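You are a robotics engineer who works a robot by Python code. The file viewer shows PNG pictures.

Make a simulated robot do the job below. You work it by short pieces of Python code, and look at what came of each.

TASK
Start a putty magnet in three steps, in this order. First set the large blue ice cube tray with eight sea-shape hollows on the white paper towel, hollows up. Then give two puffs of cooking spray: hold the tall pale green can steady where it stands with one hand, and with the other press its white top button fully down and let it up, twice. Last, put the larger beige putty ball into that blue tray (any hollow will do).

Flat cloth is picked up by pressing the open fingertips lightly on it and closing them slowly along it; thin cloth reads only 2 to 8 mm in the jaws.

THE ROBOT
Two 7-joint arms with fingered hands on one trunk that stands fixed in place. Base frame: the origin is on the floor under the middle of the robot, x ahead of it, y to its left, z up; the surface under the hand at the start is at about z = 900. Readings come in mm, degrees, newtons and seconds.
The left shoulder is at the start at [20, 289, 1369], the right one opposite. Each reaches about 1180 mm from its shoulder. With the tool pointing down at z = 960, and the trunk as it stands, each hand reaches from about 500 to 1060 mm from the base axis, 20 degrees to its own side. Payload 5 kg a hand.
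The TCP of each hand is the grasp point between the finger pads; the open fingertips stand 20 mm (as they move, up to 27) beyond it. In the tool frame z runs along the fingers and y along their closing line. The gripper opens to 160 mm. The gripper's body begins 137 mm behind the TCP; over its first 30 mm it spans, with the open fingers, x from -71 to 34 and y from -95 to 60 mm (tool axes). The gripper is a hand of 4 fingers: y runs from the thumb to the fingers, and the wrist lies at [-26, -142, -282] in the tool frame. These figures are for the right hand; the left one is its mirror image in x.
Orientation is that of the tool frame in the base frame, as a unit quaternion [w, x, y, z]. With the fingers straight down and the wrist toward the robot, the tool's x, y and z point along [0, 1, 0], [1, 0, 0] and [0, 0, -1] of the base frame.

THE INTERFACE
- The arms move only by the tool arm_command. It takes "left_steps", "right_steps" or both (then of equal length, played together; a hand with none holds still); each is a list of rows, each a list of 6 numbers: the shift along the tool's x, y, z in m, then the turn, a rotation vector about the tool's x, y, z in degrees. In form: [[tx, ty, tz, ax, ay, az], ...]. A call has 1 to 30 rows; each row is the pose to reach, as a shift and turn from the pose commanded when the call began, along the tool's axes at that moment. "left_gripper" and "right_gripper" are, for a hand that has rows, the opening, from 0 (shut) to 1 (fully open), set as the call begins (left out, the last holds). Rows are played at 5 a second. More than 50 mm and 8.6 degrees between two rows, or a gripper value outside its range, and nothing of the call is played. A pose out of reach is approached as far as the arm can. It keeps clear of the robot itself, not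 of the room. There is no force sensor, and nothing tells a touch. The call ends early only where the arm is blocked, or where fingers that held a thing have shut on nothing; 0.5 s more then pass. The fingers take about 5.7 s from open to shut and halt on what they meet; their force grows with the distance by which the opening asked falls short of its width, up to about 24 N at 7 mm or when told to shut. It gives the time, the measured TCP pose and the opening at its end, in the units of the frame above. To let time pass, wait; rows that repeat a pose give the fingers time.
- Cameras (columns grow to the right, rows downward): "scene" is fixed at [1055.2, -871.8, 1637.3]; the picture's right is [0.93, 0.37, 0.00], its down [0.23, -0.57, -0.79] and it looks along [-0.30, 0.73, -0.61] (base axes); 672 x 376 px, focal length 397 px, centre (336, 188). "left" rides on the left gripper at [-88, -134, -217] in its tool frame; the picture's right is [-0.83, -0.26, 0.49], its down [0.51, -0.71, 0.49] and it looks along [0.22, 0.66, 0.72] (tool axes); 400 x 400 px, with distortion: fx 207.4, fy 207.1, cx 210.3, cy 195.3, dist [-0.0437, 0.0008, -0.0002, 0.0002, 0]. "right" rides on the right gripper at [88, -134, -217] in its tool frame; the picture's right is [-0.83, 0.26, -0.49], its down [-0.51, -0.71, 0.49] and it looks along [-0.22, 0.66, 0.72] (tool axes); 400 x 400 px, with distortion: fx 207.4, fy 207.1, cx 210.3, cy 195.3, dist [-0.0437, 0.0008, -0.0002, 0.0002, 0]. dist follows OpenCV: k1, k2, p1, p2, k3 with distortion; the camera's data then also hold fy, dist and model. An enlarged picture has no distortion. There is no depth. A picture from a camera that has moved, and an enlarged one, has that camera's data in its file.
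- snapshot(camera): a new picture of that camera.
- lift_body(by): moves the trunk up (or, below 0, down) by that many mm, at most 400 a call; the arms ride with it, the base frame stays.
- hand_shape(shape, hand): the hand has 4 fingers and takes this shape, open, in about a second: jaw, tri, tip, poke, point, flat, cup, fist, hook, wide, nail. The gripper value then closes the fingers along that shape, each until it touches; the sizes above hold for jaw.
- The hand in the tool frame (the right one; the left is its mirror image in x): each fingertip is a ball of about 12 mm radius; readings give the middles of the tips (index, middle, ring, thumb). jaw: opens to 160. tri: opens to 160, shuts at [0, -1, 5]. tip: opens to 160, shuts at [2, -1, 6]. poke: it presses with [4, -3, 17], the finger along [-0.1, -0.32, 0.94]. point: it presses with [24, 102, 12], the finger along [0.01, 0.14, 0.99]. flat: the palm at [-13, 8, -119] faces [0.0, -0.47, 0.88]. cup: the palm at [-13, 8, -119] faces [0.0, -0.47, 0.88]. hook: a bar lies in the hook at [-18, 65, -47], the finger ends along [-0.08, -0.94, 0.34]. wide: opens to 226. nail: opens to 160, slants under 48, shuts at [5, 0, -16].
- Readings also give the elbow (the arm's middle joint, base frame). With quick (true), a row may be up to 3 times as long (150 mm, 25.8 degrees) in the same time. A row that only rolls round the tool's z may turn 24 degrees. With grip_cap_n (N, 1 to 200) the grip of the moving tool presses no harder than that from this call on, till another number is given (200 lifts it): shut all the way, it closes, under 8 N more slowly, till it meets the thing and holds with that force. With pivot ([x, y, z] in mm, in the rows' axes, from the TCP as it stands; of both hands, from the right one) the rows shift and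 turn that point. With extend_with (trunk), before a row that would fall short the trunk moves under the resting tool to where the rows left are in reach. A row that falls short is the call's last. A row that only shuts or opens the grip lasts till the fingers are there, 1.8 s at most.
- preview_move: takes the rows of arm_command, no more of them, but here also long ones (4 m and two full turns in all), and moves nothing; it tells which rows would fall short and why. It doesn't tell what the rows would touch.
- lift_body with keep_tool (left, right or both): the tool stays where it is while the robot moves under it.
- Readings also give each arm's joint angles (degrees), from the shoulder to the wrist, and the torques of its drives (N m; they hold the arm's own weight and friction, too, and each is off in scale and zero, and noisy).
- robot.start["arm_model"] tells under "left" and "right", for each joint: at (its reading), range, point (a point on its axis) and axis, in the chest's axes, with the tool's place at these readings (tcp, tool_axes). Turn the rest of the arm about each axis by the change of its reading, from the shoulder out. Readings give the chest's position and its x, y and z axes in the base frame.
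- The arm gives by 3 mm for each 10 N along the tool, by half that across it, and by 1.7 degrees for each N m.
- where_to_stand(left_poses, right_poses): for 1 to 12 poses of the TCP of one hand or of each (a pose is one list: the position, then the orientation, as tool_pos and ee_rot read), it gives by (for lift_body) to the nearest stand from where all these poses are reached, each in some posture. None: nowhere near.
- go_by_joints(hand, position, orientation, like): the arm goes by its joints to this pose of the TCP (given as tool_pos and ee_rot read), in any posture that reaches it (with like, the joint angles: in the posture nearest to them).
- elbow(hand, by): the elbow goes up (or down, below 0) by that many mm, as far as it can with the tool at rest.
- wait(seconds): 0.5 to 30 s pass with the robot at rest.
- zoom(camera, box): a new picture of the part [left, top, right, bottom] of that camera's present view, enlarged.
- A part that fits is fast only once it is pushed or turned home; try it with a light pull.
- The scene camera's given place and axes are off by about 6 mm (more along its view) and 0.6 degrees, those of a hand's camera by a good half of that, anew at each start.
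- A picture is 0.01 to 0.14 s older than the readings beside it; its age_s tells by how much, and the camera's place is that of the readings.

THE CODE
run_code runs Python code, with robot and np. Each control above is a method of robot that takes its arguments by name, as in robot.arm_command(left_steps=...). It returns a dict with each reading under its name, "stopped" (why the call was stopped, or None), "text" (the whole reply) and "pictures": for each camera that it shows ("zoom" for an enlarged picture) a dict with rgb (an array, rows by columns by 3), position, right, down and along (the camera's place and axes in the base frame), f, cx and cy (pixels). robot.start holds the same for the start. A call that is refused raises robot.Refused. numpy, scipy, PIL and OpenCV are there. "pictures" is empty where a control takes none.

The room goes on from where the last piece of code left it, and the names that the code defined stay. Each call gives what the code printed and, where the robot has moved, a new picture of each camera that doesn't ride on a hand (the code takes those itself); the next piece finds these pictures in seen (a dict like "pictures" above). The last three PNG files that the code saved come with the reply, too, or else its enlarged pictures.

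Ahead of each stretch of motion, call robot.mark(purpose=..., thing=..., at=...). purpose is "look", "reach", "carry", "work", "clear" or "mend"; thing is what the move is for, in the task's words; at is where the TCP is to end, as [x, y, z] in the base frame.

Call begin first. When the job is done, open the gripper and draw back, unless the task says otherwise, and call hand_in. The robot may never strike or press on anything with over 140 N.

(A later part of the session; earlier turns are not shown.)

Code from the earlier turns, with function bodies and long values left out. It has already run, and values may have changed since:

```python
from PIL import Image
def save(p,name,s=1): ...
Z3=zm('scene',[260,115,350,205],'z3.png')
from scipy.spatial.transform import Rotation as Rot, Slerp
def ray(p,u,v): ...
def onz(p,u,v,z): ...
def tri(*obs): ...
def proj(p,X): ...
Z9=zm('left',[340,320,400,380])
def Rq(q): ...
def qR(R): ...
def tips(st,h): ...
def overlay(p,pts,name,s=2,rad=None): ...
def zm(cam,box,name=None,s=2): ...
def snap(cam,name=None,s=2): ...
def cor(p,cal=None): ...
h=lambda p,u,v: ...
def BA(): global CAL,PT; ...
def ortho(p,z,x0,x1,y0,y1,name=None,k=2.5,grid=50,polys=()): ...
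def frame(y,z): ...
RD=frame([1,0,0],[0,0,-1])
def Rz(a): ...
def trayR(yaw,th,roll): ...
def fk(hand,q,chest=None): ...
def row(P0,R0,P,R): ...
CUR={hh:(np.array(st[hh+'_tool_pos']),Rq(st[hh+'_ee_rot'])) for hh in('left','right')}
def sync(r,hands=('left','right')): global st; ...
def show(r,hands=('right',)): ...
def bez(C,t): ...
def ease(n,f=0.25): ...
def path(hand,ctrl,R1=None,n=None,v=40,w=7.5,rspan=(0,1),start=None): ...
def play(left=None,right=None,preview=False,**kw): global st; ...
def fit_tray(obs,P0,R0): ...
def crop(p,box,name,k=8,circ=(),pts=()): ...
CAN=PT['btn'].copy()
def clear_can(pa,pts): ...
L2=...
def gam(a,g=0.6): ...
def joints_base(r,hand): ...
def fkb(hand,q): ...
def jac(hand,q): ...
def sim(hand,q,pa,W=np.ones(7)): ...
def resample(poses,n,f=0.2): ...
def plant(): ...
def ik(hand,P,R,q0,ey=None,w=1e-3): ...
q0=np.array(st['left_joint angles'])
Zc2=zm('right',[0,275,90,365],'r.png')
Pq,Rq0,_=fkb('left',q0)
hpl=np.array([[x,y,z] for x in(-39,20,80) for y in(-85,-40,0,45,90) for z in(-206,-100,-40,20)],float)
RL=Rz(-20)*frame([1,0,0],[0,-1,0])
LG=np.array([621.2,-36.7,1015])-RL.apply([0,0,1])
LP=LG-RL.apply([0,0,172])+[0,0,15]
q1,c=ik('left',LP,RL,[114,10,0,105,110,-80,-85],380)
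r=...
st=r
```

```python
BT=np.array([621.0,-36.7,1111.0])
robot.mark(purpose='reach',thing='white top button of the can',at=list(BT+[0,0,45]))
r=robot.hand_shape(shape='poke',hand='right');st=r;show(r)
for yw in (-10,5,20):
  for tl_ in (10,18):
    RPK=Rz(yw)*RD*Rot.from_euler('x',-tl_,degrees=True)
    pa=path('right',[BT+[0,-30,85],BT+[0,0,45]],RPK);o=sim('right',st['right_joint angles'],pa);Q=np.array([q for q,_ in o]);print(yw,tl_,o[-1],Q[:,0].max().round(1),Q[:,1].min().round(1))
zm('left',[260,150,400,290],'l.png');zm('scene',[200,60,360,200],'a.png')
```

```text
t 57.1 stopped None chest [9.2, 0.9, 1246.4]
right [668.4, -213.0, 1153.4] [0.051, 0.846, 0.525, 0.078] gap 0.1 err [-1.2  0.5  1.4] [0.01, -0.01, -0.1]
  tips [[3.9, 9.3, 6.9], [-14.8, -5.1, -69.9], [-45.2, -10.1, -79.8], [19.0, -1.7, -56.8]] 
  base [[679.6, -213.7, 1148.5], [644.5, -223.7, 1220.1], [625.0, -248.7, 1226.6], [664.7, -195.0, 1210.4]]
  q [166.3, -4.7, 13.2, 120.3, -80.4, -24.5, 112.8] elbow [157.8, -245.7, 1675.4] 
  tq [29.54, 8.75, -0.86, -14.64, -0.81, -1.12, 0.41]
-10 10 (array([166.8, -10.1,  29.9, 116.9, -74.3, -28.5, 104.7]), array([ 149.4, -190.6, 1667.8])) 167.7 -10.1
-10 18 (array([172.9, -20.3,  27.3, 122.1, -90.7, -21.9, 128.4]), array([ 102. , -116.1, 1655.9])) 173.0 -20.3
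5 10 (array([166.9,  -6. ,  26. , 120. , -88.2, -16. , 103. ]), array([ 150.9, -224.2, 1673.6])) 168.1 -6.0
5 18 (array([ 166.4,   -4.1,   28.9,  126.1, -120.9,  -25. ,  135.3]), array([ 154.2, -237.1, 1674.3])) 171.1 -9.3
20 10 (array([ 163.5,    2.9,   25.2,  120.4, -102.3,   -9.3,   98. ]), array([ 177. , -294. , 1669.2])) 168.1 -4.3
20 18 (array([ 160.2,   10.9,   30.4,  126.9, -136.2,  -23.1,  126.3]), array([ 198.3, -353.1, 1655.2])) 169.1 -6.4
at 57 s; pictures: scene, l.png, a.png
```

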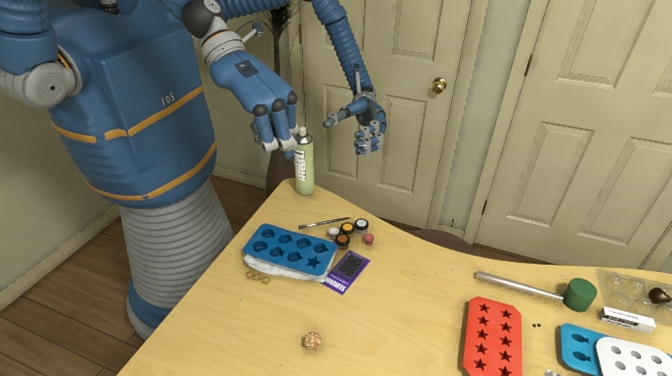

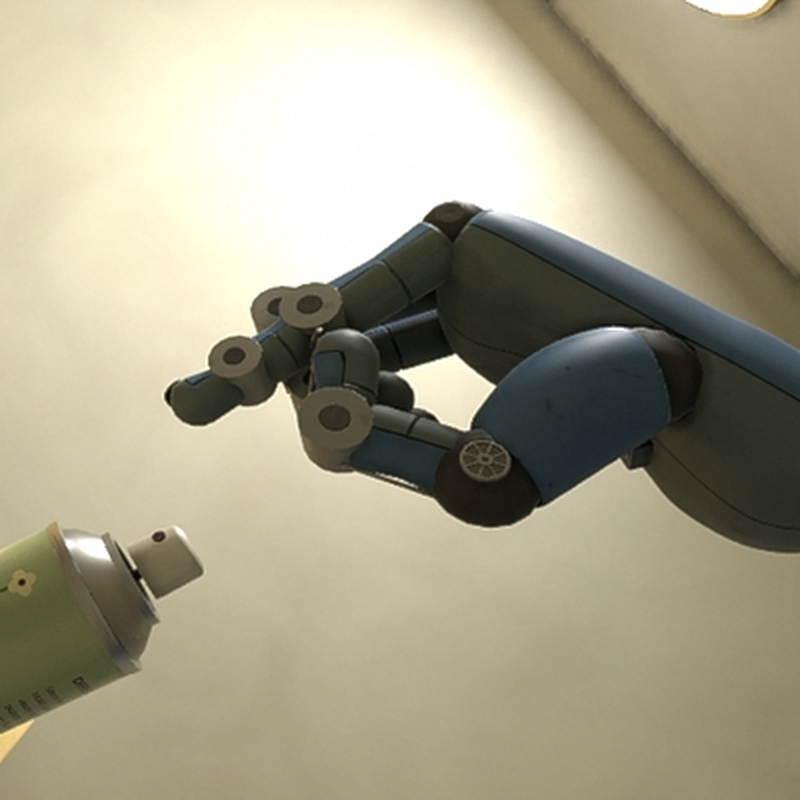

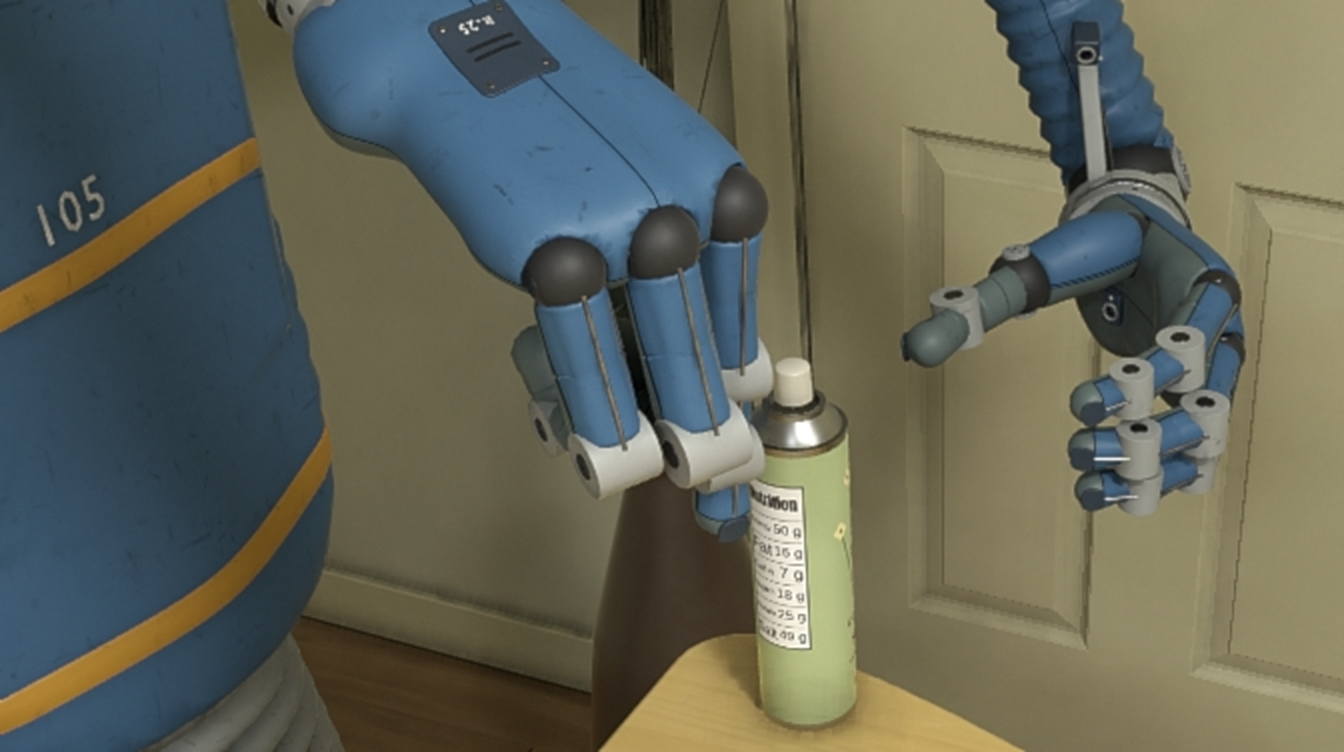

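```python
RPK=Rz(5)*RD*Rot.from_euler('x',-12,degrees=True)
IT=np.array(st['right_fingertips'][0])
HOV=BT+[0,0,34]-RPK.apply(IT)
pr=path('right',[HOV+[3,-30,30],HOV],RPK,n=9)
pl2=path('left',[LG],n=9)
o=sim('right',st['right_joint angles'],pr);print(np.array([q for q,_ in o]).max(0))
o=sim('left',st['left_joint angles'],pl2);print(np.array([e for _,e in o]).max(0))
pv=play(left=pl2,right=pr,preview=True)
if 'every row is in reach' in pv['text']:
    robot.mark(purpose='reach',thing='tall pale green can',at=list(LG))
    r=play(left=pl2,right=pr,left_gripper=0.48)
    Zs=zm('scene',[255,95,365,200]);overlay(cor(Zs),list(tips(st,'left'))+[tips(st,'right')[0]],'a.png',2,12)
    Zl=zm('left',[170,120,340,290]);overlay(cor(Zl),list(tips(st,'left'))+[tips(st,'right')[0]],'l.png',2,12)
    Zr=zm('right',[110,170,260,320],'r.png')
    print(RL.inv().apply(tips(st,'left')-np.r_[BT[:2],1015]))
```

```text
[170.1  -4.6  25.8 123.6 -80.7 -14.9 119.9]
[ 448.   398.  1377.3]
9 rows: every row is in reach
left fingertips at the last pose, as now bent (base frame): [[676.0, -63.0, 1025.0], [676.0, -62.0, 996.0], [679.0, -57.0, 967.0], [563.0, -20.0, 1015.0]]
right fingertips at the last pose, as now bent (base frame): [[620.0, -38.0, 1145.0], [590.0, -59.0, 1217.0], [586.0, -90.0, 1226.0], [594.0, -26.0, 1205.0]]
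t 60.1 stopped None chest [10.0, 1.0, 1248.4]
left [620.0, -35.4, 1014.9] [0.405, 0.58, 0.408, -0.578] gap 77.0 err [-1.5  0.4 -0.1] [0.29, 0.01, 0.14]
  tips [[-10.1, 51.1, 5.2], [19.4, 49.9, 6.3], [48.6, 50.7, 0.2], [-0.4, -51.7, 4.2]] 
  base [[666.3, -57.7, 1024.9], [664.8, -58.2, 995.4], [667.6, -52.6, 966.2], [569.9, -21.8, 1015.4]]
  q [112.3, 4.8, 5.9, 99.2, 103.1, -79.6, -79.3] elbow [445.4, 325.6, 1385.8] 
  tq [44.22, -4.9, 12.24, -15.52, 0.32, -6.49, -0.41]
right [611.3, -39.9, 1151.2] [0.071, 0.672, 0.733, 0.077] gap 0.1 err [0.5 1.6 1.4] [-0.03, -0.03, -0.03]
  tips [[4.5, 1.1, 5.5], [-15.7, -5.6, -73.5], [-44.0, -10.8, -85.9], [10.1, -5.4, -64.7]] 
  base [[613.1, -35.2, 1146.0], [591.9, -57.3, 1221.9], [586.8, -86.2, 1233.0], [591.7, -31.4, 1213.3]]
  q [159.2, 9.5, 38.9, 124.5, -102.7, -36.8, 109.1] elbow [206.4, -342.7, 1654.9] 
  tq [29.14, 10.81, 12.2, -14.56, -1.44, -1.25, 0.49]
[[ -9.9  49.7   4.2]
 [ 19.6  48.5   5.2]
 [ 48.8  49.2  -1. ]
 [ -0.4 -53.1   3.5]]
at 60 s; pictures: scene, a.png, l.png, r.png
```

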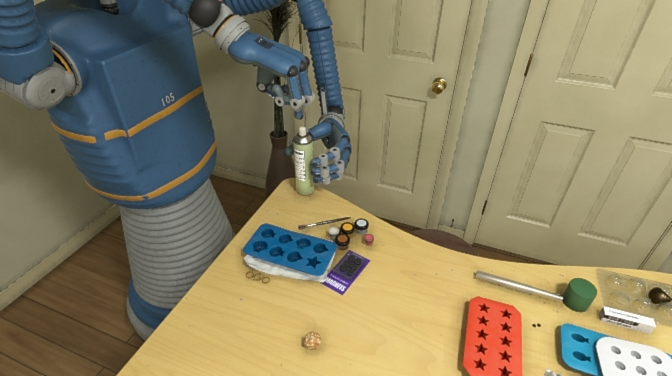

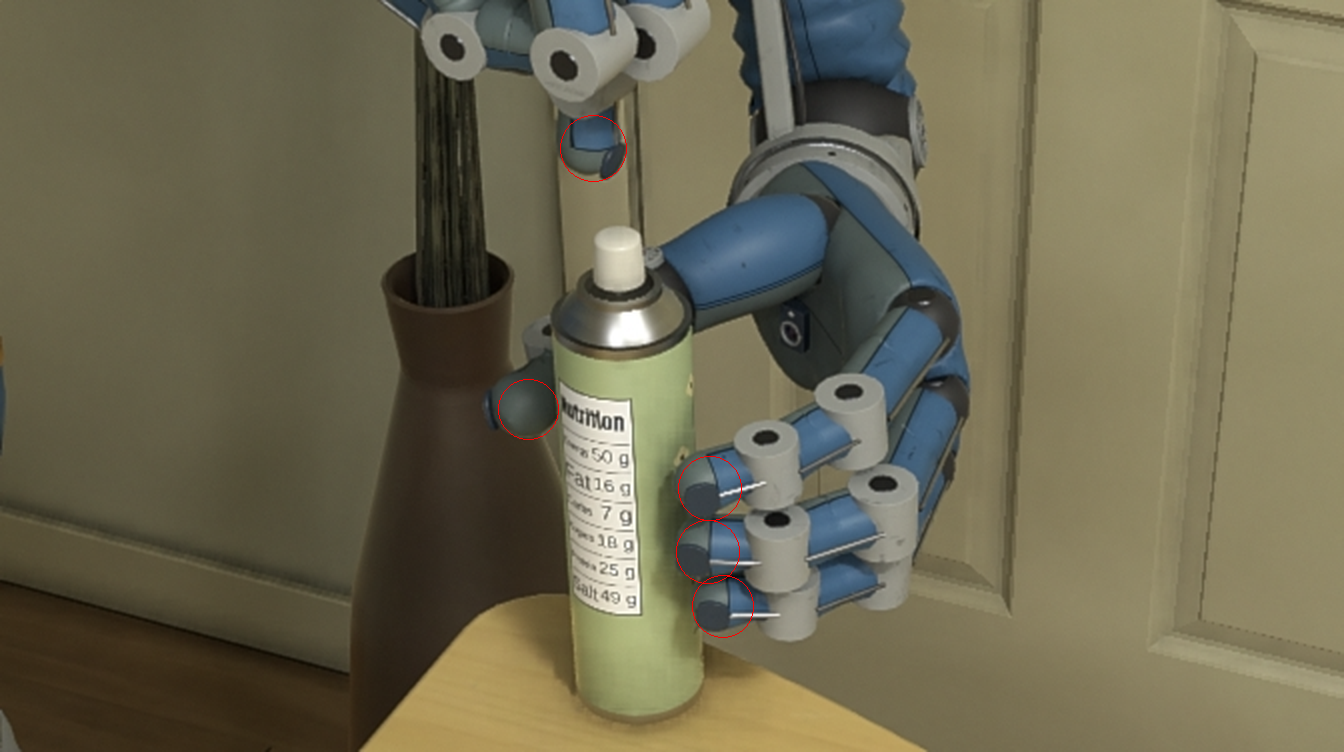

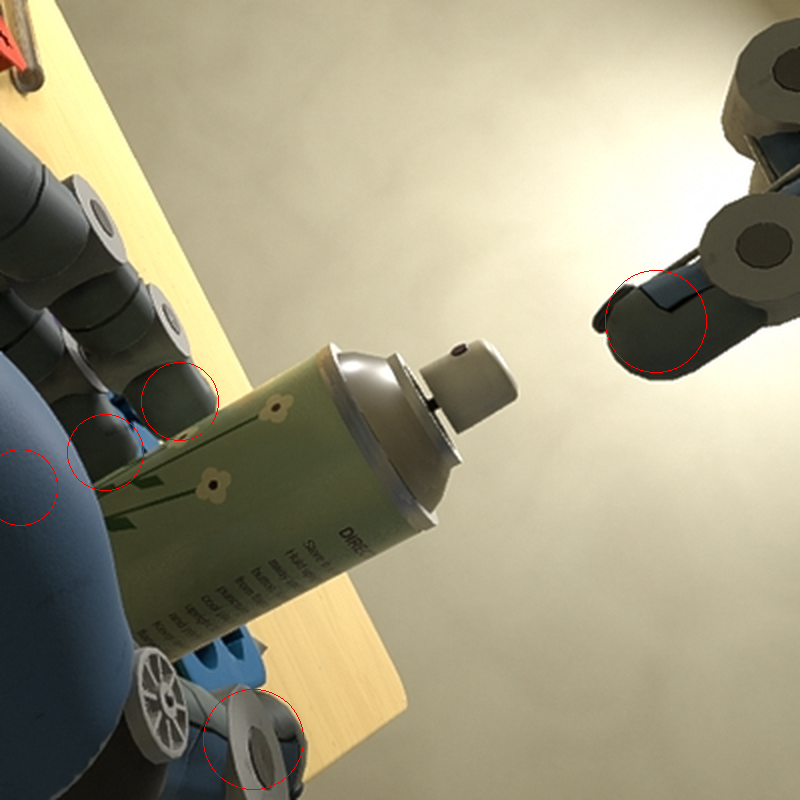

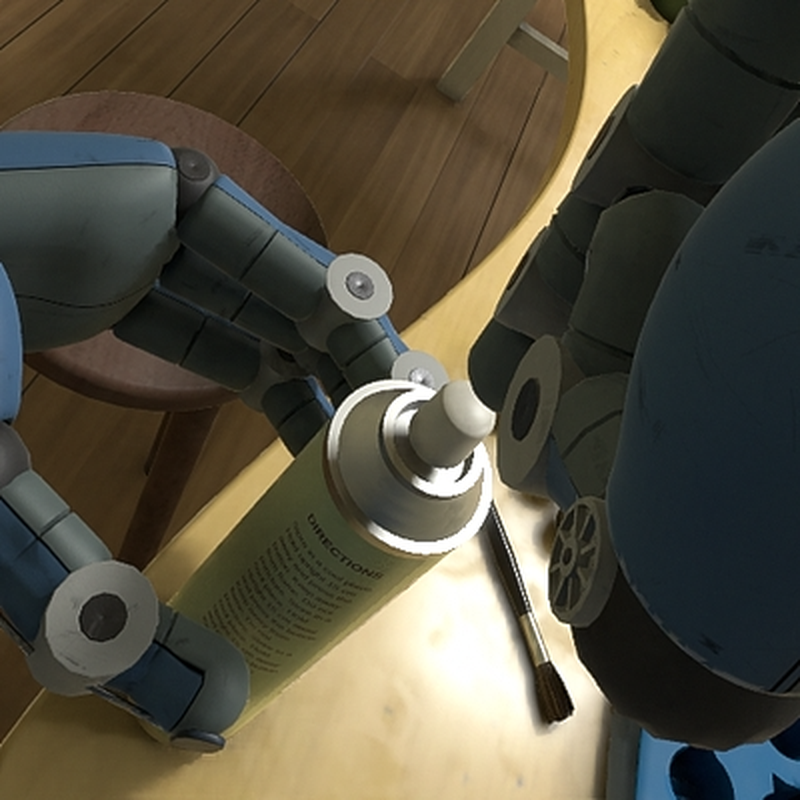

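```python
IT=np.array(st['right_fingertips'][0])
HOV=BT+[0.5,-1,22]-RPK.apply(IT)
r=play(left=path('left',[LG+RL.apply([0,1.5,0])],n=6),right=path('right',[HOV],n=4),left_gripper=0.28,grip_cap_n=10)
def look_can(name='l.png'):
    global Zs,Zl,Zr
    Zs=zm('scene',[255,100,365,200],'a.png')
    Zl=zm('left',[235,165,315,245],name)
    Zr=zm('right',[110,170,260,320],'r.png')
look_can()
print(RL.inv().apply(tips(st,'left')-np.r_[BT[:2],1015]))
```

```text
t 61.8 stopped None chest [10.1, 1.1, 1248.4]
left [622.9, -37.5, 1013.9] [-0.405, -0.579, -0.407, 0.579] gap 51.6 err [-0.1 -1.2 -1.1] [0.13, 0.09, 0.08]
  tips [[-10.7, 35.5, 5.4], [18.3, 37.3, 5.6], [48.1, 36.7, 0.1], [-0.9, -38.5, 4.1]] 
  base [[654.5, -54.7, 1024.5], [656.0, -55.4, 995.5], [657.3, -50.0, 965.7], [585.3, -28.2, 1014.9]]
  q [112.1, 4.8, 6.1, 98.7, 103.1, -79.5, -79.1] elbow [446.5, 324.6, 1383.2] 
  tq [45.64, -5.16, 13.65, -15.26, 0.2, -6.06, -0.17]
right [617.7, -42.1, 1138.8] [0.071, 0.672, 0.733, 0.076] gap 0.1 err [-2.   0.3  0.6] [-0.12, 0.05, -0.04]
  tips [[4.5, 1.1, 5.5], [-15.7, -5.6, -73.5], [-44.0, -10.8, -85.9], [11.3, -4.6, -65.5]] 
  base [[619.5, -37.4, 1133.6], [598.4, -59.4, 1209.6], [593.3, -88.2, 1220.7], [598.7, -32.3, 1201.9]]
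  q [157.6, 9.2, 38.3, 124.2, -105.3, -36.8, 110.9] elbow [218.1, -340.1, 1649.5] 
  tq [29.76, 10.45, 12.71, -13.78, -1.41, -1.44, 0.51]
[[ -9.5  37.6   5.5]
 [ 19.5  39.3   5.6]
 [ 49.3  38.6   0.1]
 [  0.1 -36.4   4.3]]
at 62 s; pictures: scene, a.png, l.png, r.png
```

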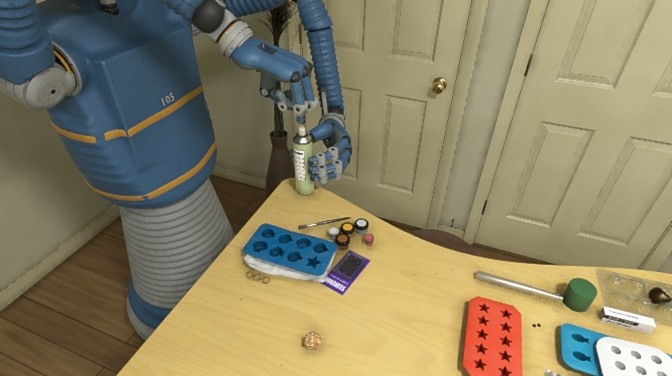

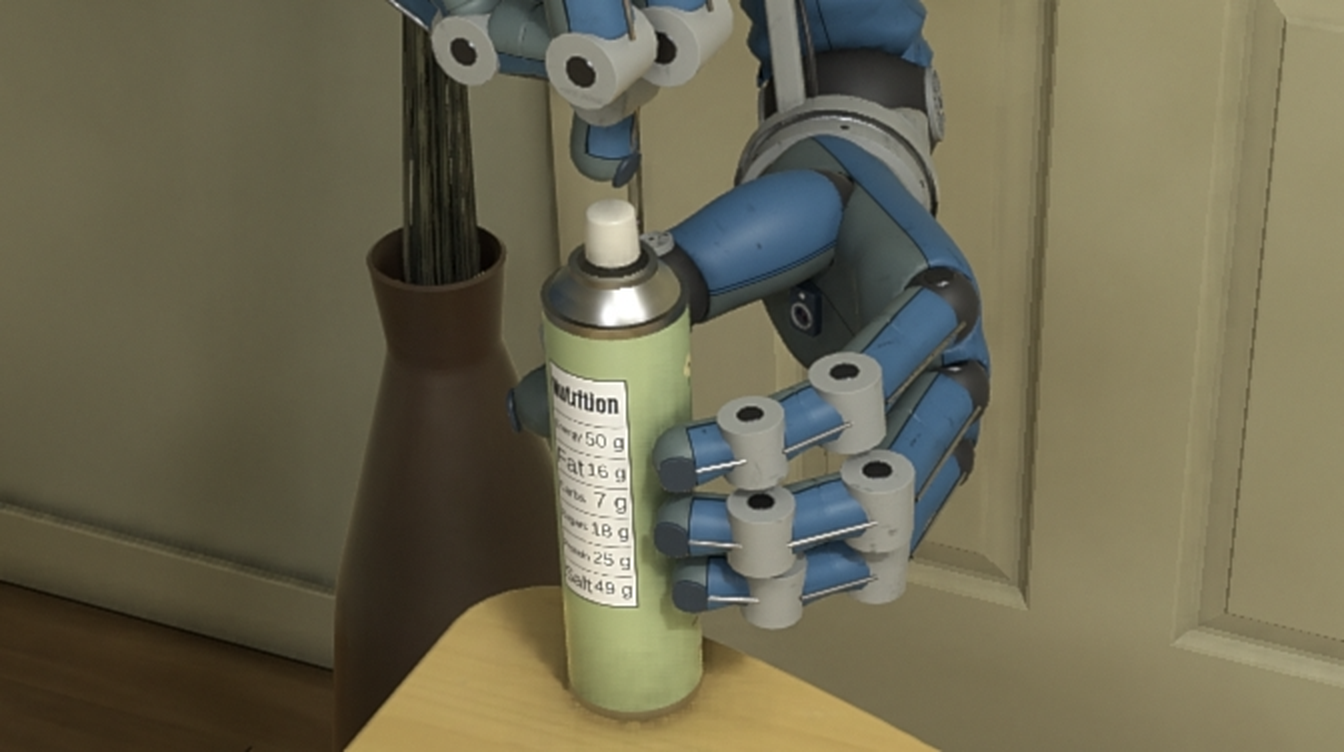

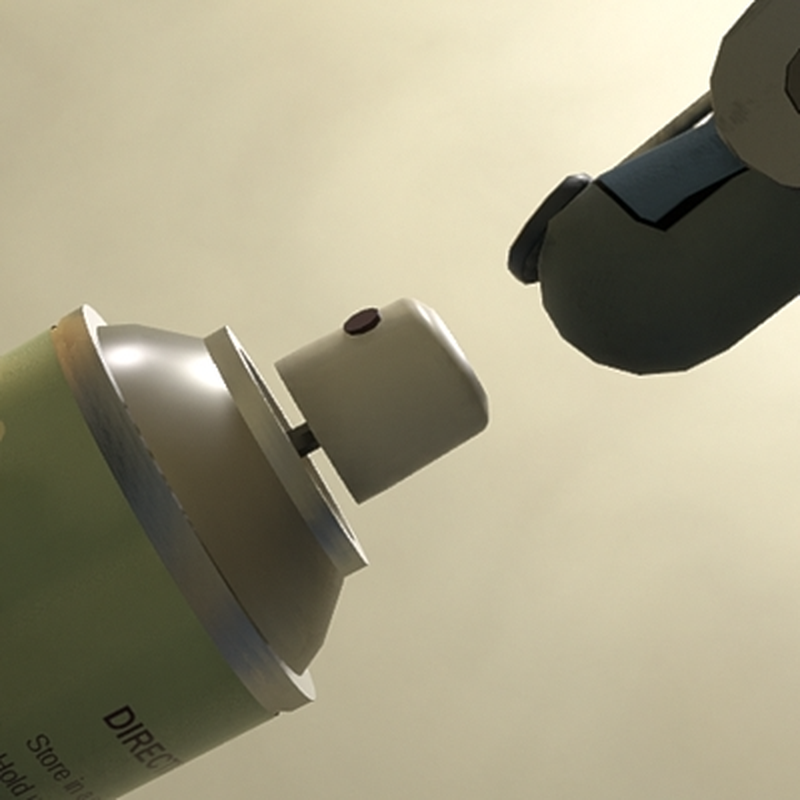

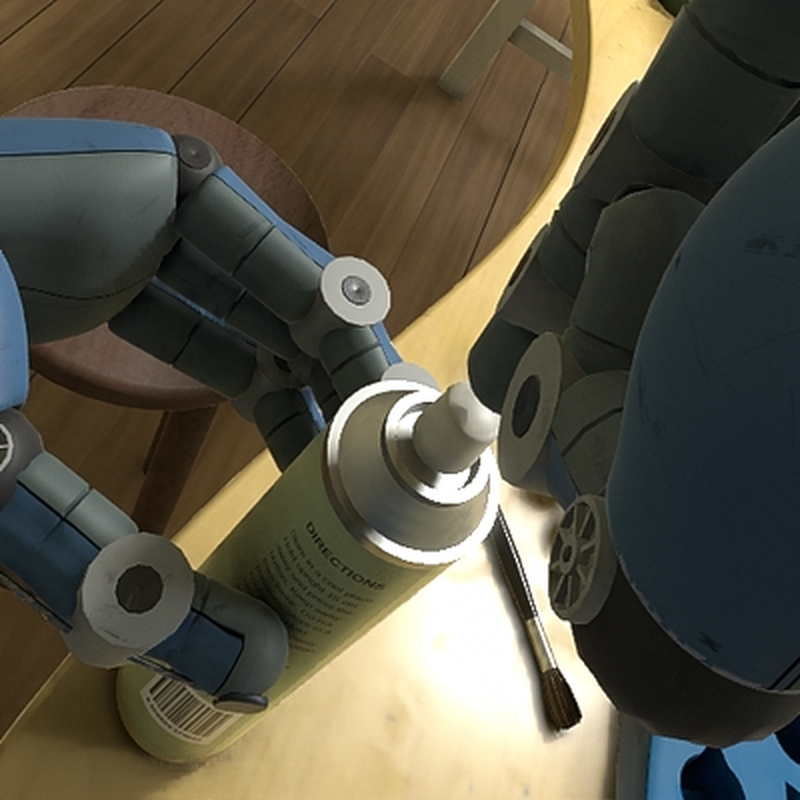

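```python
b3=tri(h(cor(Zl),456,355),h(cor(Zs),610,210),h(cor(Zr),475,407));print(b3)
b2=tri(h(cor(Zl),456,355),h(cor(Zs),610,210));f2=tri(h(cor(Zl),637,277),h(cor(Zs),605,147));print(b2,f2,f2[0]-b2[0])
print(onz(cor(Zr),475/2,407/2,1111.5),onz(cor(Zs),610/2,210/2,1111.5),tips(st,'right')[0])
Zl_up=Zl
```

```text
(array([ 619.9,  -35.1, 1111.3]), array([0.6, 0.9, 0.4]))
(array([ 620. ,  -36.1, 1111.5]), array([0.6, 0.6])) (array([ 616.3,  -29.8, 1132.1]), array([1., 1.])) [-3.7  6.3 20.6]
[ 620.1  -34.8 1111.5] [ 619.2  -35.7 1111.5] [ 619.5  -37.4 1133.6]
at 62 s; pictures: none, as the robot has not moved
```

```python
robot.mark(purpose='work',thing='white top button of the can',at=list(HOV+[0,0,-20]))
tq0=np.array(st['right_joint torques'])
r=play(right=path('right',[HOV+[0.8,0,-20]],n=4))
look_can();show(r,('left',))
def force(r,tq0):
    P,R,J=jac('right',r['right_joint angles']);Jv=J[:3]*180/np.pi/1000
    return np.linalg.lstsq(Jv.T,np.array(r['right_joint torques'])-tq0,rcond=None)[0]
print(force(r,tq0))
```

```text
t 63.0 stopped None chest [9.0, 0.9, 1248.3]
right [620.2, -42.0, 1125.8] [0.073, 0.674, 0.731, 0.081] gap 0.1 err [-0.3  0.4  7.6] [0.18, -0.5, -0.34]
  tips [[5.2, 0.2, 5.5], [-15.7, -5.6, -73.5], [-44.0, -10.8, -85.9], [11.3, -4.6, -65.5]] 
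  base [[621.2, -36.7, 1120.5], [600.2, -59.6, 1196.3], [594.7, -88.4, 1207.2], [600.7, -32.4, 1188.8]]
  q [155.9, 9.0, 38.2, 124.8, -109.5, -37.7, 114.8] elbow [223.0, -338.8, 1642.7] 
  tq [22.91, 7.83, 9.35, -8.73, -0.33, -0.85, 0.12]
t 63.0 stopped None chest [9.0, 0.9, 1248.3]
left [622.9, -37.2, 1013.9] [0.405, 0.58, 0.407, -0.578] gap 51.3 err [-0.1 -0.9 -1.1] [0.23, -0.04, 0.08]
  tips [[-10.7, 35.5, 5.4], [18.3, 37.3, 5.6], [48.1, 36.7, 0.1], [0.3, -37.2, 4.2]] 
  base [[654.4, -54.4, 1024.6], [656.1, -55.1, 995.6], [657.4, -49.6, 965.8], [586.5, -28.5, 1013.6]]
  q [112.0, 4.8, 6.0, 98.6, 103.1, -79.4, -79.0] elbow [445.9, 321.4, 1384.3] 
  tq [44.37, -5.0, 14.59, -15.56, -0.08, -6.5, -0.34]
[  1.   -1.2 -12. ]
at 63 s; pictures: scene, a.png, l.png, r.png
```

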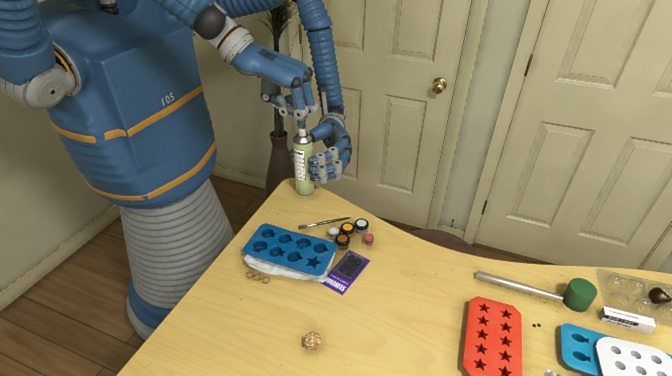

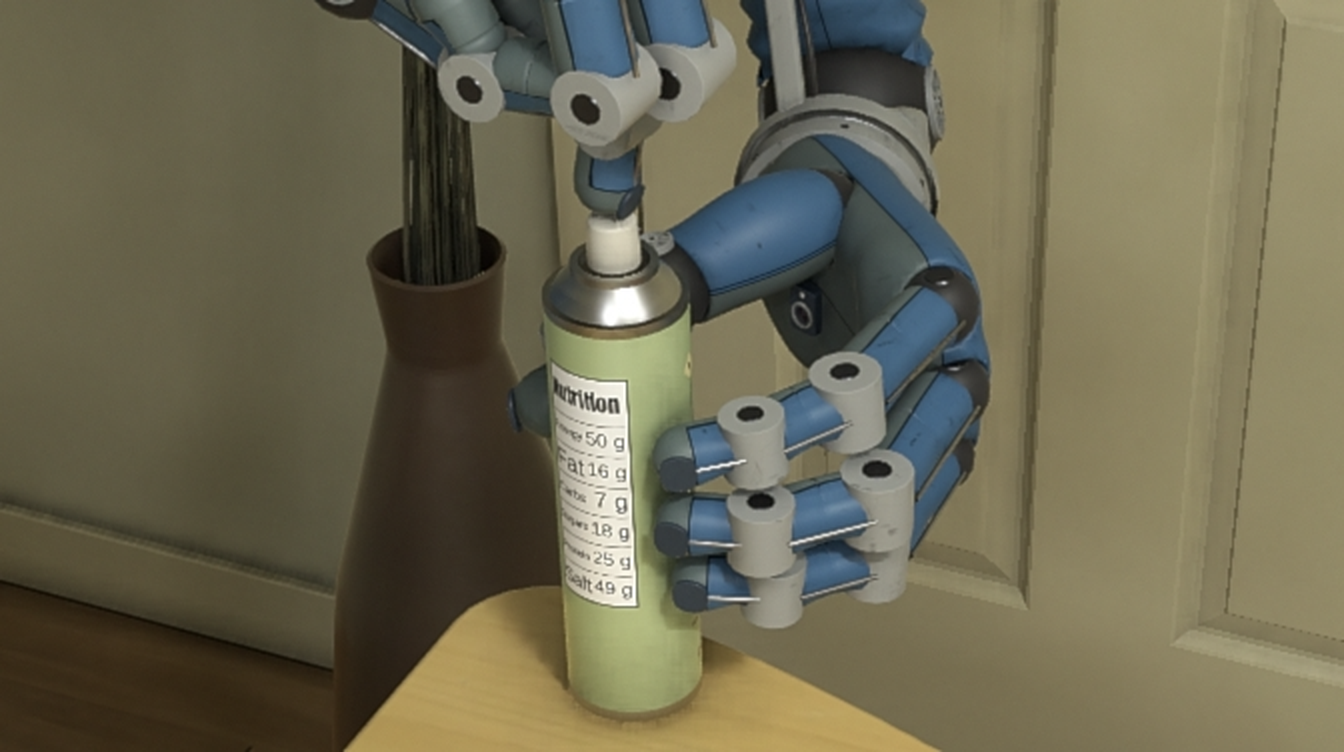

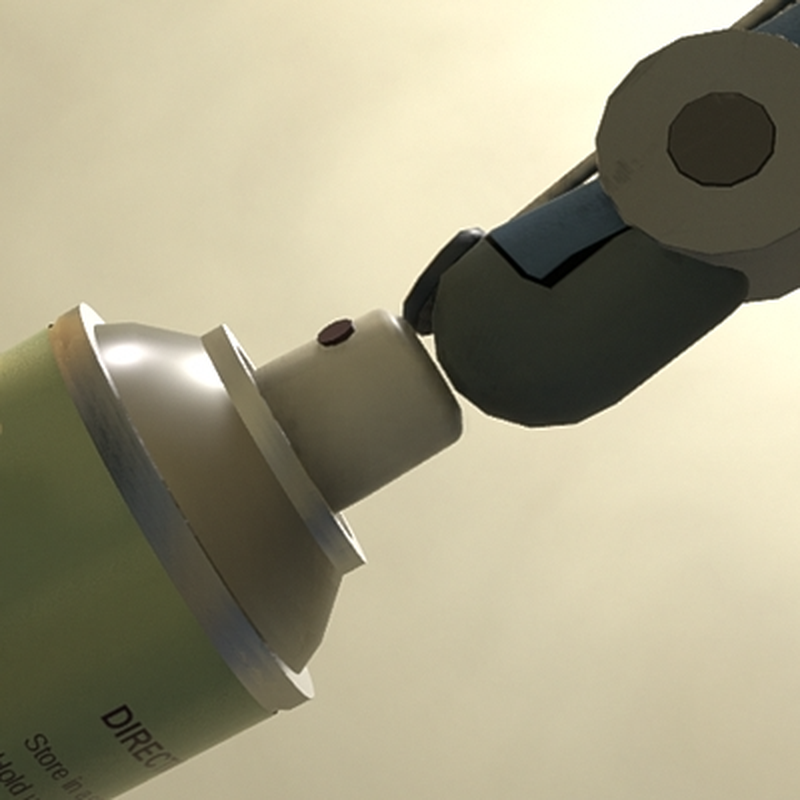

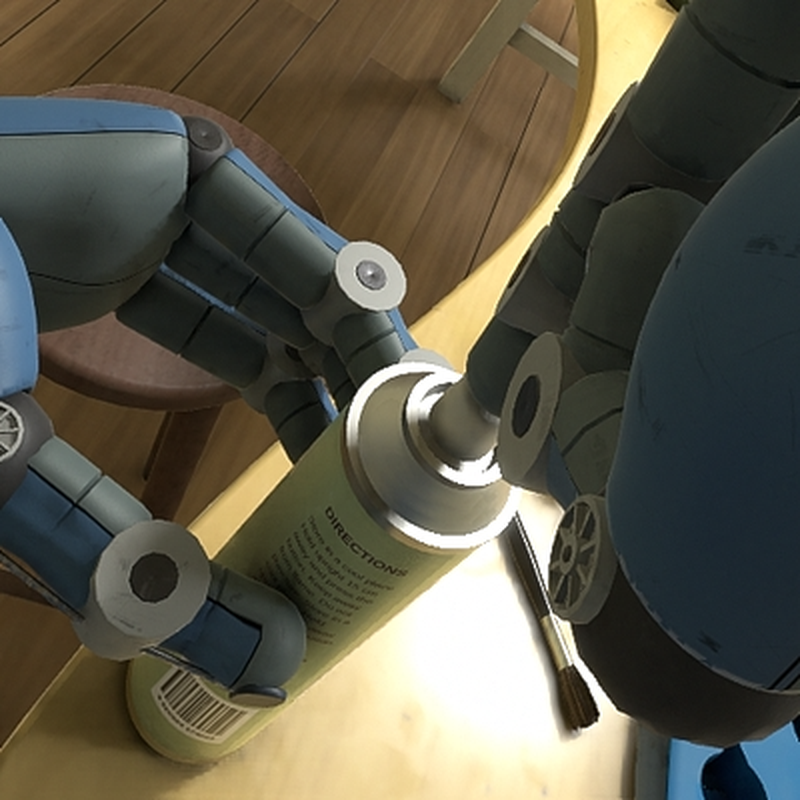

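```python
r=play(right=path('right',[HOV+[0.3,0,-25]],n=2))
look_can();print(force(r,tq0))
```

```text
t 63.9 stopped None chest [7.6, 1.4, 1247.9]
right [620.7, -42.2, 1125.5] [0.074, 0.673, 0.731, 0.086] gap 0.1 err [ 0.7  0.2 12.3] [0.52, -0.98, -0.22]
  tips [[6.4, -1.2, 4.3], [-15.7, -5.6, -73.5], [-44.0, -10.8, -85.9], [11.3, -4.6, -65.5]] 
  base [[620.0, -35.8, 1121.1], [600.1, -60.2, 1195.7], [594.6, -89.1, 1206.4], [600.6, -33.0, 1188.4]]
  q [155.6, 9.3, 38.3, 125.1, -110.9, -38.1, 116.1] elbow [225.8, -338.0, 1643.3] 
  tq [18.16, 5.53, 6.63, -6.64, 0.17, -0.49, -0.17]
[  5.   -1.  -21.3]
at 64 s; pictures: scene, a.png, l.png, r.png
```

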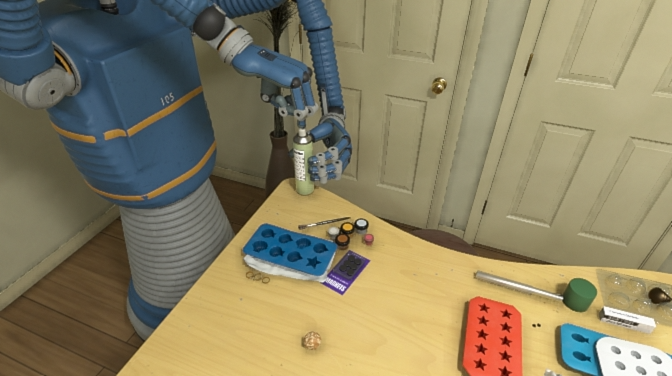

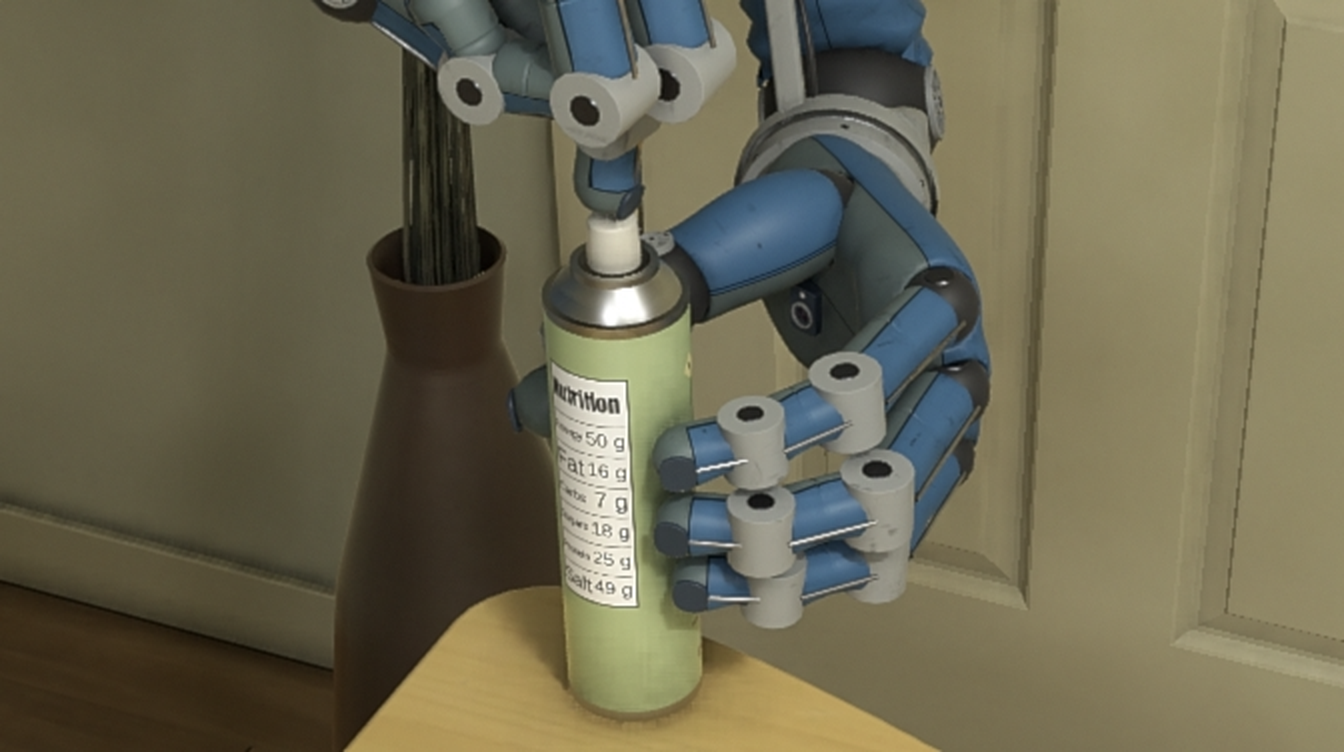

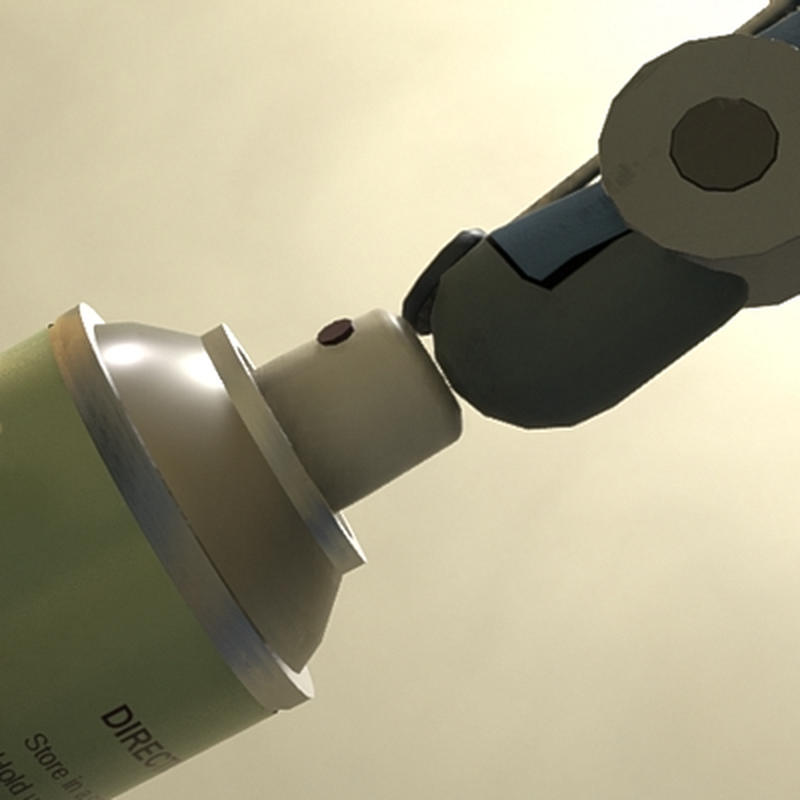

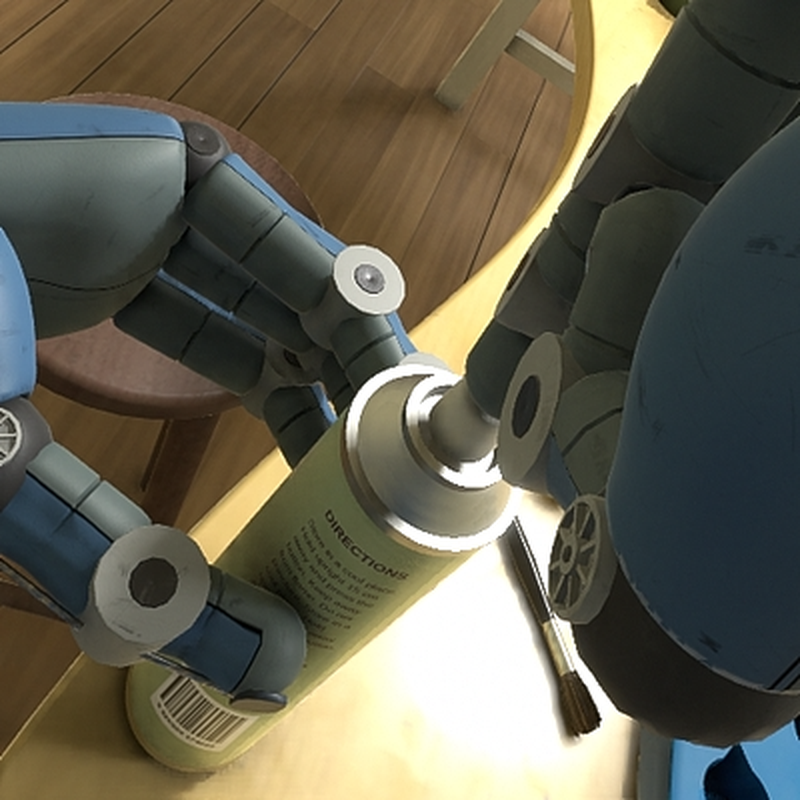

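```python
ims=[]
for dz,n in ((-2,3),(-23,4),(2,3)):
    r=play(right=path('right',[HOV+[0.3,0,dz]],n=n));print('left gap',r['left_finger_gap'],force(r,tq0))
    ims.append(zm('left',[235,165,315,245])['rgb'])
    if r['stopped']: break
Image.fromarray(np.concatenate(ims,1)).save('l.png');Zs=zm('scene',[255,100,365,200],'a.png')
```

```text
t 65.0 stopped None chest [7.9, 0.6, 1247.9]
right [619.0, -43.5, 1136.1] [0.072, 0.673, 0.732, 0.078] gap 0.1 err [-1.  -1.1 -0.1] [-0.01, -0.19, -0.19]
  tips [[5.6, 1.1, 4.6], [-15.7, -5.6, -73.5], [-44.0, -10.8, -85.9], [11.0, -5.6, -64.2]] 
  base [[620.6, -37.8, 1131.8], [599.4, -60.9, 1206.8], [594.1, -89.7, 1217.8], [599.1, -34.1, 1197.7]]
  q [157.5, 9.2, 38.2, 124.4, -106.2, -36.8, 111.8] elbow [218.3, -338.4, 1647.7] 
  tq [30.07, 10.2, 12.45, -13.67, -1.41, -1.43, 0.46]
left gap 50.7 [-0.4 -0.5  0.3]
t 66.2 stopped None chest [8.4, -0.2, 1247.9]
right [620.8, -42.0, 1122.4] [0.073, 0.673, 0.731, 0.082] gap 0.1 err [0.8 0.4 7.2] [0.26, -0.59, -0.25]
  tips [[5.6, 1.1, 4.6], [-15.7, -5.6, -73.5], [-44.0, -10.8, -85.9], [11.0, -5.6, -64.2]] 
  base [[622.4, -36.2, 1118.2], [600.7, -59.7, 1192.8], [595.3, -88.6, 1203.7], [600.5, -32.9, 1183.9]]
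  q [155.6, 9.1, 38.2, 125.1, -110.5, -38.0, 115.8] elbow [228.6, -338.2, 1643.3] 
  tq [22.41, 7.49, 8.66, -8.11, -0.18, -0.89, -0.03]
left gap 50.7 [  0.8  -2.  -13. ]
t 67.4 stopped None chest [9.6, 0.7, 1247.0]
right [618.8, -42.6, 1140.7] [0.072, 0.673, 0.732, 0.078] gap 0.1 err [-1.2 -0.2  0.5] [-0.01, -0.19, -0.19]
  tips [[4.7, 2.5, 5.2], [-15.7, -5.6, -73.5], [-44.0, -10.8, -85.9], [11.2, -5.0, -65.2]] 
  base [[621.9, -37.6, 1136.1], [599.2, -60.0, 1211.4], [593.9, -88.8, 1222.4], [599.3, -33.0, 1203.4]]
  q [157.9, 9.3, 38.1, 124.3, -105.4, -36.6, 111.0] elbow [211.4, -338.9, 1648.6] 
  tq [29.98, 10.99, 12.34, -13.91, -1.47, -1.36, 0.49]
left gap 50.7 [-0.  -0.7  0.5]
at 67 s; pictures: scene, l.png, a.png
```

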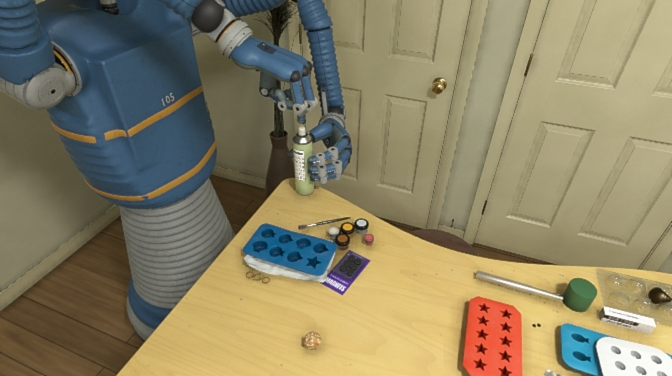

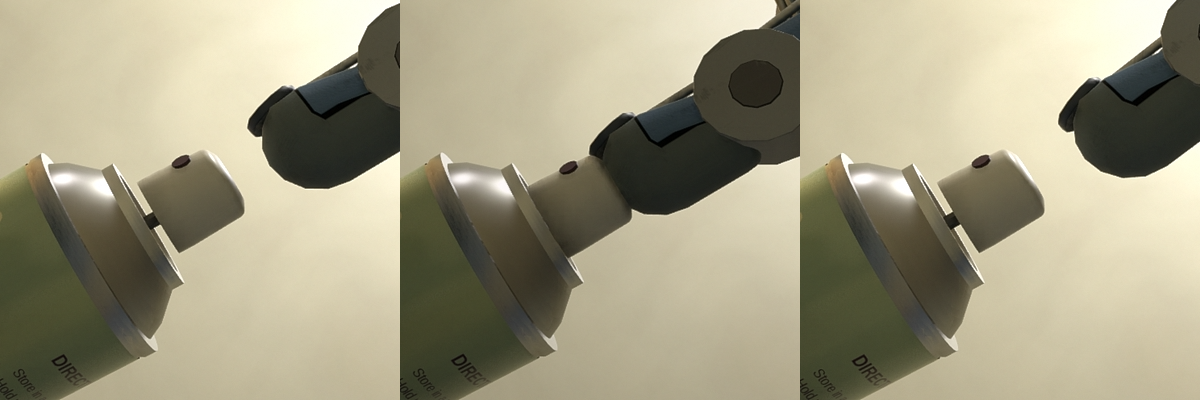

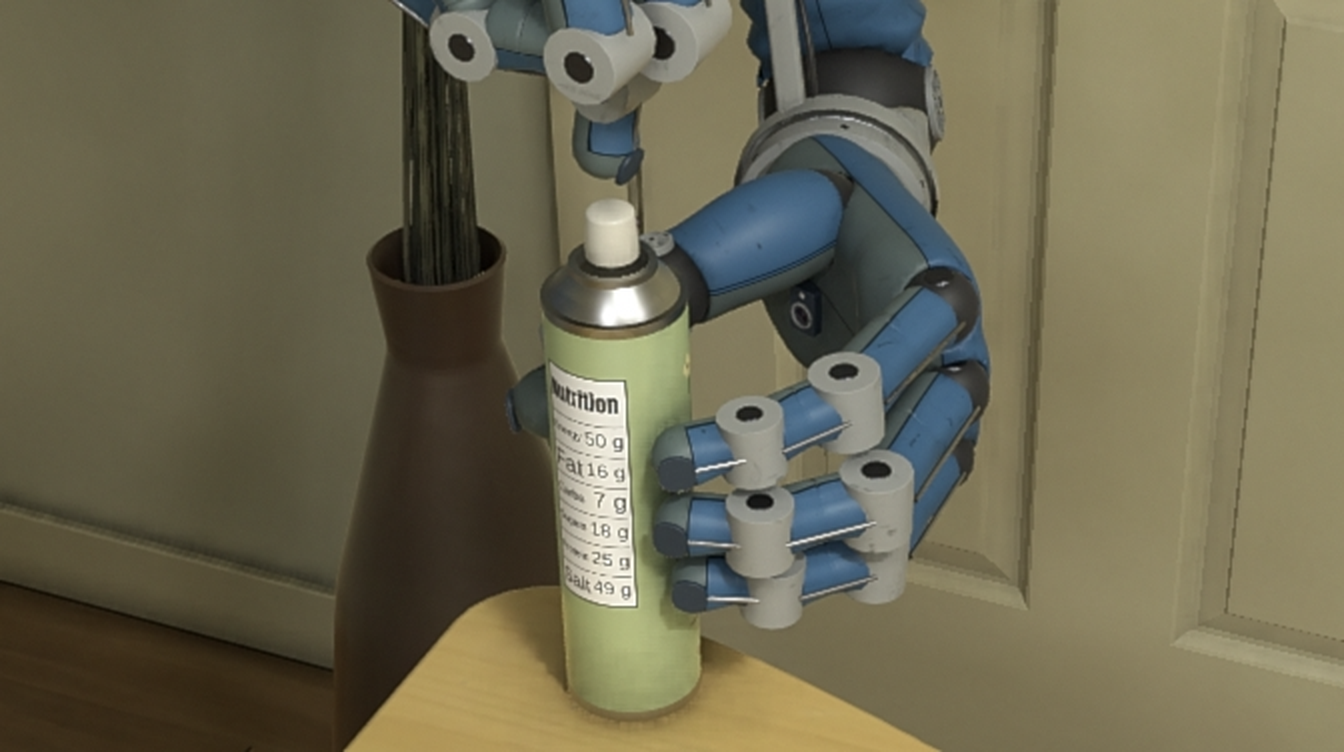

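```python
LB=LG-RL.apply([0,0,140])+[0,0,15]
pl3=[CUR['left']]*5+path('left',[LB],n=6)
MID=np.array([745,-290,1110.])
pr=path('right',[HOV+[20,-60,50],MID],RD*Rot.from_euler('x',-5,degrees=True),n=11)
o=sim('left',st['left_joint angles'],pl3);print('left elbow',np.array([e for _,e in o]).max(0))
o=sim('right',st['right_joint angles'],pr);print('right',o[-1],np.array([q for q,_ in o]).max(0))
pv=play(left=pl3,right=pr,preview=True)
if 'every row is in reach' in pv['text']:
    robot.mark(purpose='clear',thing='tall pale green can',at=list(LB))
    r=play(left=pl3,right=pr,left_gripper=0.7)
    if not r['stopped']:
        robot.mark(purpose='reach',thing='larger beige putty ball',at=[849,-477,922])
        r=robot.hand_shape(shape='tri',hand='right');st=r;show(r)
    plant();snap('right','r.png')
```

```text
left elbow [ 448.1  387.3 1377.2]
right (array([149. ,  27.6,  21. , 105.9, -87.8, -27.9,  67.1]), array([ 255. , -482.1, 1577.2])) [158.1  27.6  37.1 122.7 -87.8 -27.9 108.7]
11 rows: every row is in reach
left fingertips at the last pose, as now bent (base frame): [[701.0, 78.0, 1041.0], [702.0, 78.0, 1011.0], [704.0, 83.0, 982.0], [632.0, 105.0, 1030.0]]
right fingertips at the last pose, as now bent (base frame): [[745.0, -287.0, 1105.0], [731.0, -308.0, 1183.0], [724.0, -337.0, 1194.0], [732.0, -281.0, 1174.0]]
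t 70.3 stopped None chest [9.5, -1.0, 1247.3]
left [668.1, 94.9, 1030.0] [-0.406, -0.579, -0.406, 0.579] gap 110.5 err [-1.3 -0.9  0. ] [-0.0, -0.0, 0.08]
  tips [[-11.4, 67.4, 6.2], [19.3, 68.5, 6.3], [47.5, 69.0, 0.1], [0.0, -69.6, 4.9]] 
  base [[729.4, 66.1, 1041.4], [730.4, 65.6, 1010.7], [732.9, 71.3, 982.5], [601.0, 114.0, 1030.0]]
  q [111.9, 12.5, -1.9, 89.5, 93.4, -85.8, -68.9] elbow [441.4, 386.5, 1377.4] 
  tq [47.19, -7.65, 11.6, -19.04, 1.38, -6.25, -0.17]
right [744.0, -293.5, 1109.2] [0.029, 0.707, 0.706, 0.034] gap 0.1 err [-1.  -3.5 -0.8] [0.41, -0.11, -0.06]
  tips [[4.7, 2.5, 5.2], [-15.7, -5.6, -73.5], [-44.0, -10.8, -85.9], [11.2, -5.0, -65.2]] 
  base [[747.0, -288.8, 1104.3], [731.9, -309.7, 1181.8], [725.5, -338.1, 1193.5], [733.2, -282.7, 1173.8]]
  q [150.9, 27.6, 20.0, 107.9, -89.2, -27.5, 69.1] elbow [245.4, -485.6, 1586.2] 
  tq [36.37, -6.01, 21.6, -13.22, -0.87, 0.65, 0.49]
t 71.2 stopped None chest [9.7, -1.0, 1247.3]
right [744.3, -293.0, 1109.5] [0.029, 0.707, 0.706, 0.034] gap 147.8 err [-0.7 -3.  -0.5] [0.41, -0.11, -0.06]
  tips [[11.7, 85.9, 7.7], [-16.1, 80.8, 6.8], [-44.0, -10.8, -85.9], [-0.2, -89.0, 4.5]] 
  base [[830.6, -281.4, 1109.6], [825.4, -309.2, 1109.8], [725.8, -337.6, 1193.8], [656.1, -293.0, 1097.1]]
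  q [150.9, 27.6, 20.1, 107.9, -89.1, -27.5, 69.0] elbow [245.4, -485.6, 1586.2] 
  tq [37.02, -5.11, 21.29, -12.97, -0.88, 0.68, 0.47]
at 71 s; pictures: scene, b.png, a.png, r.png
```

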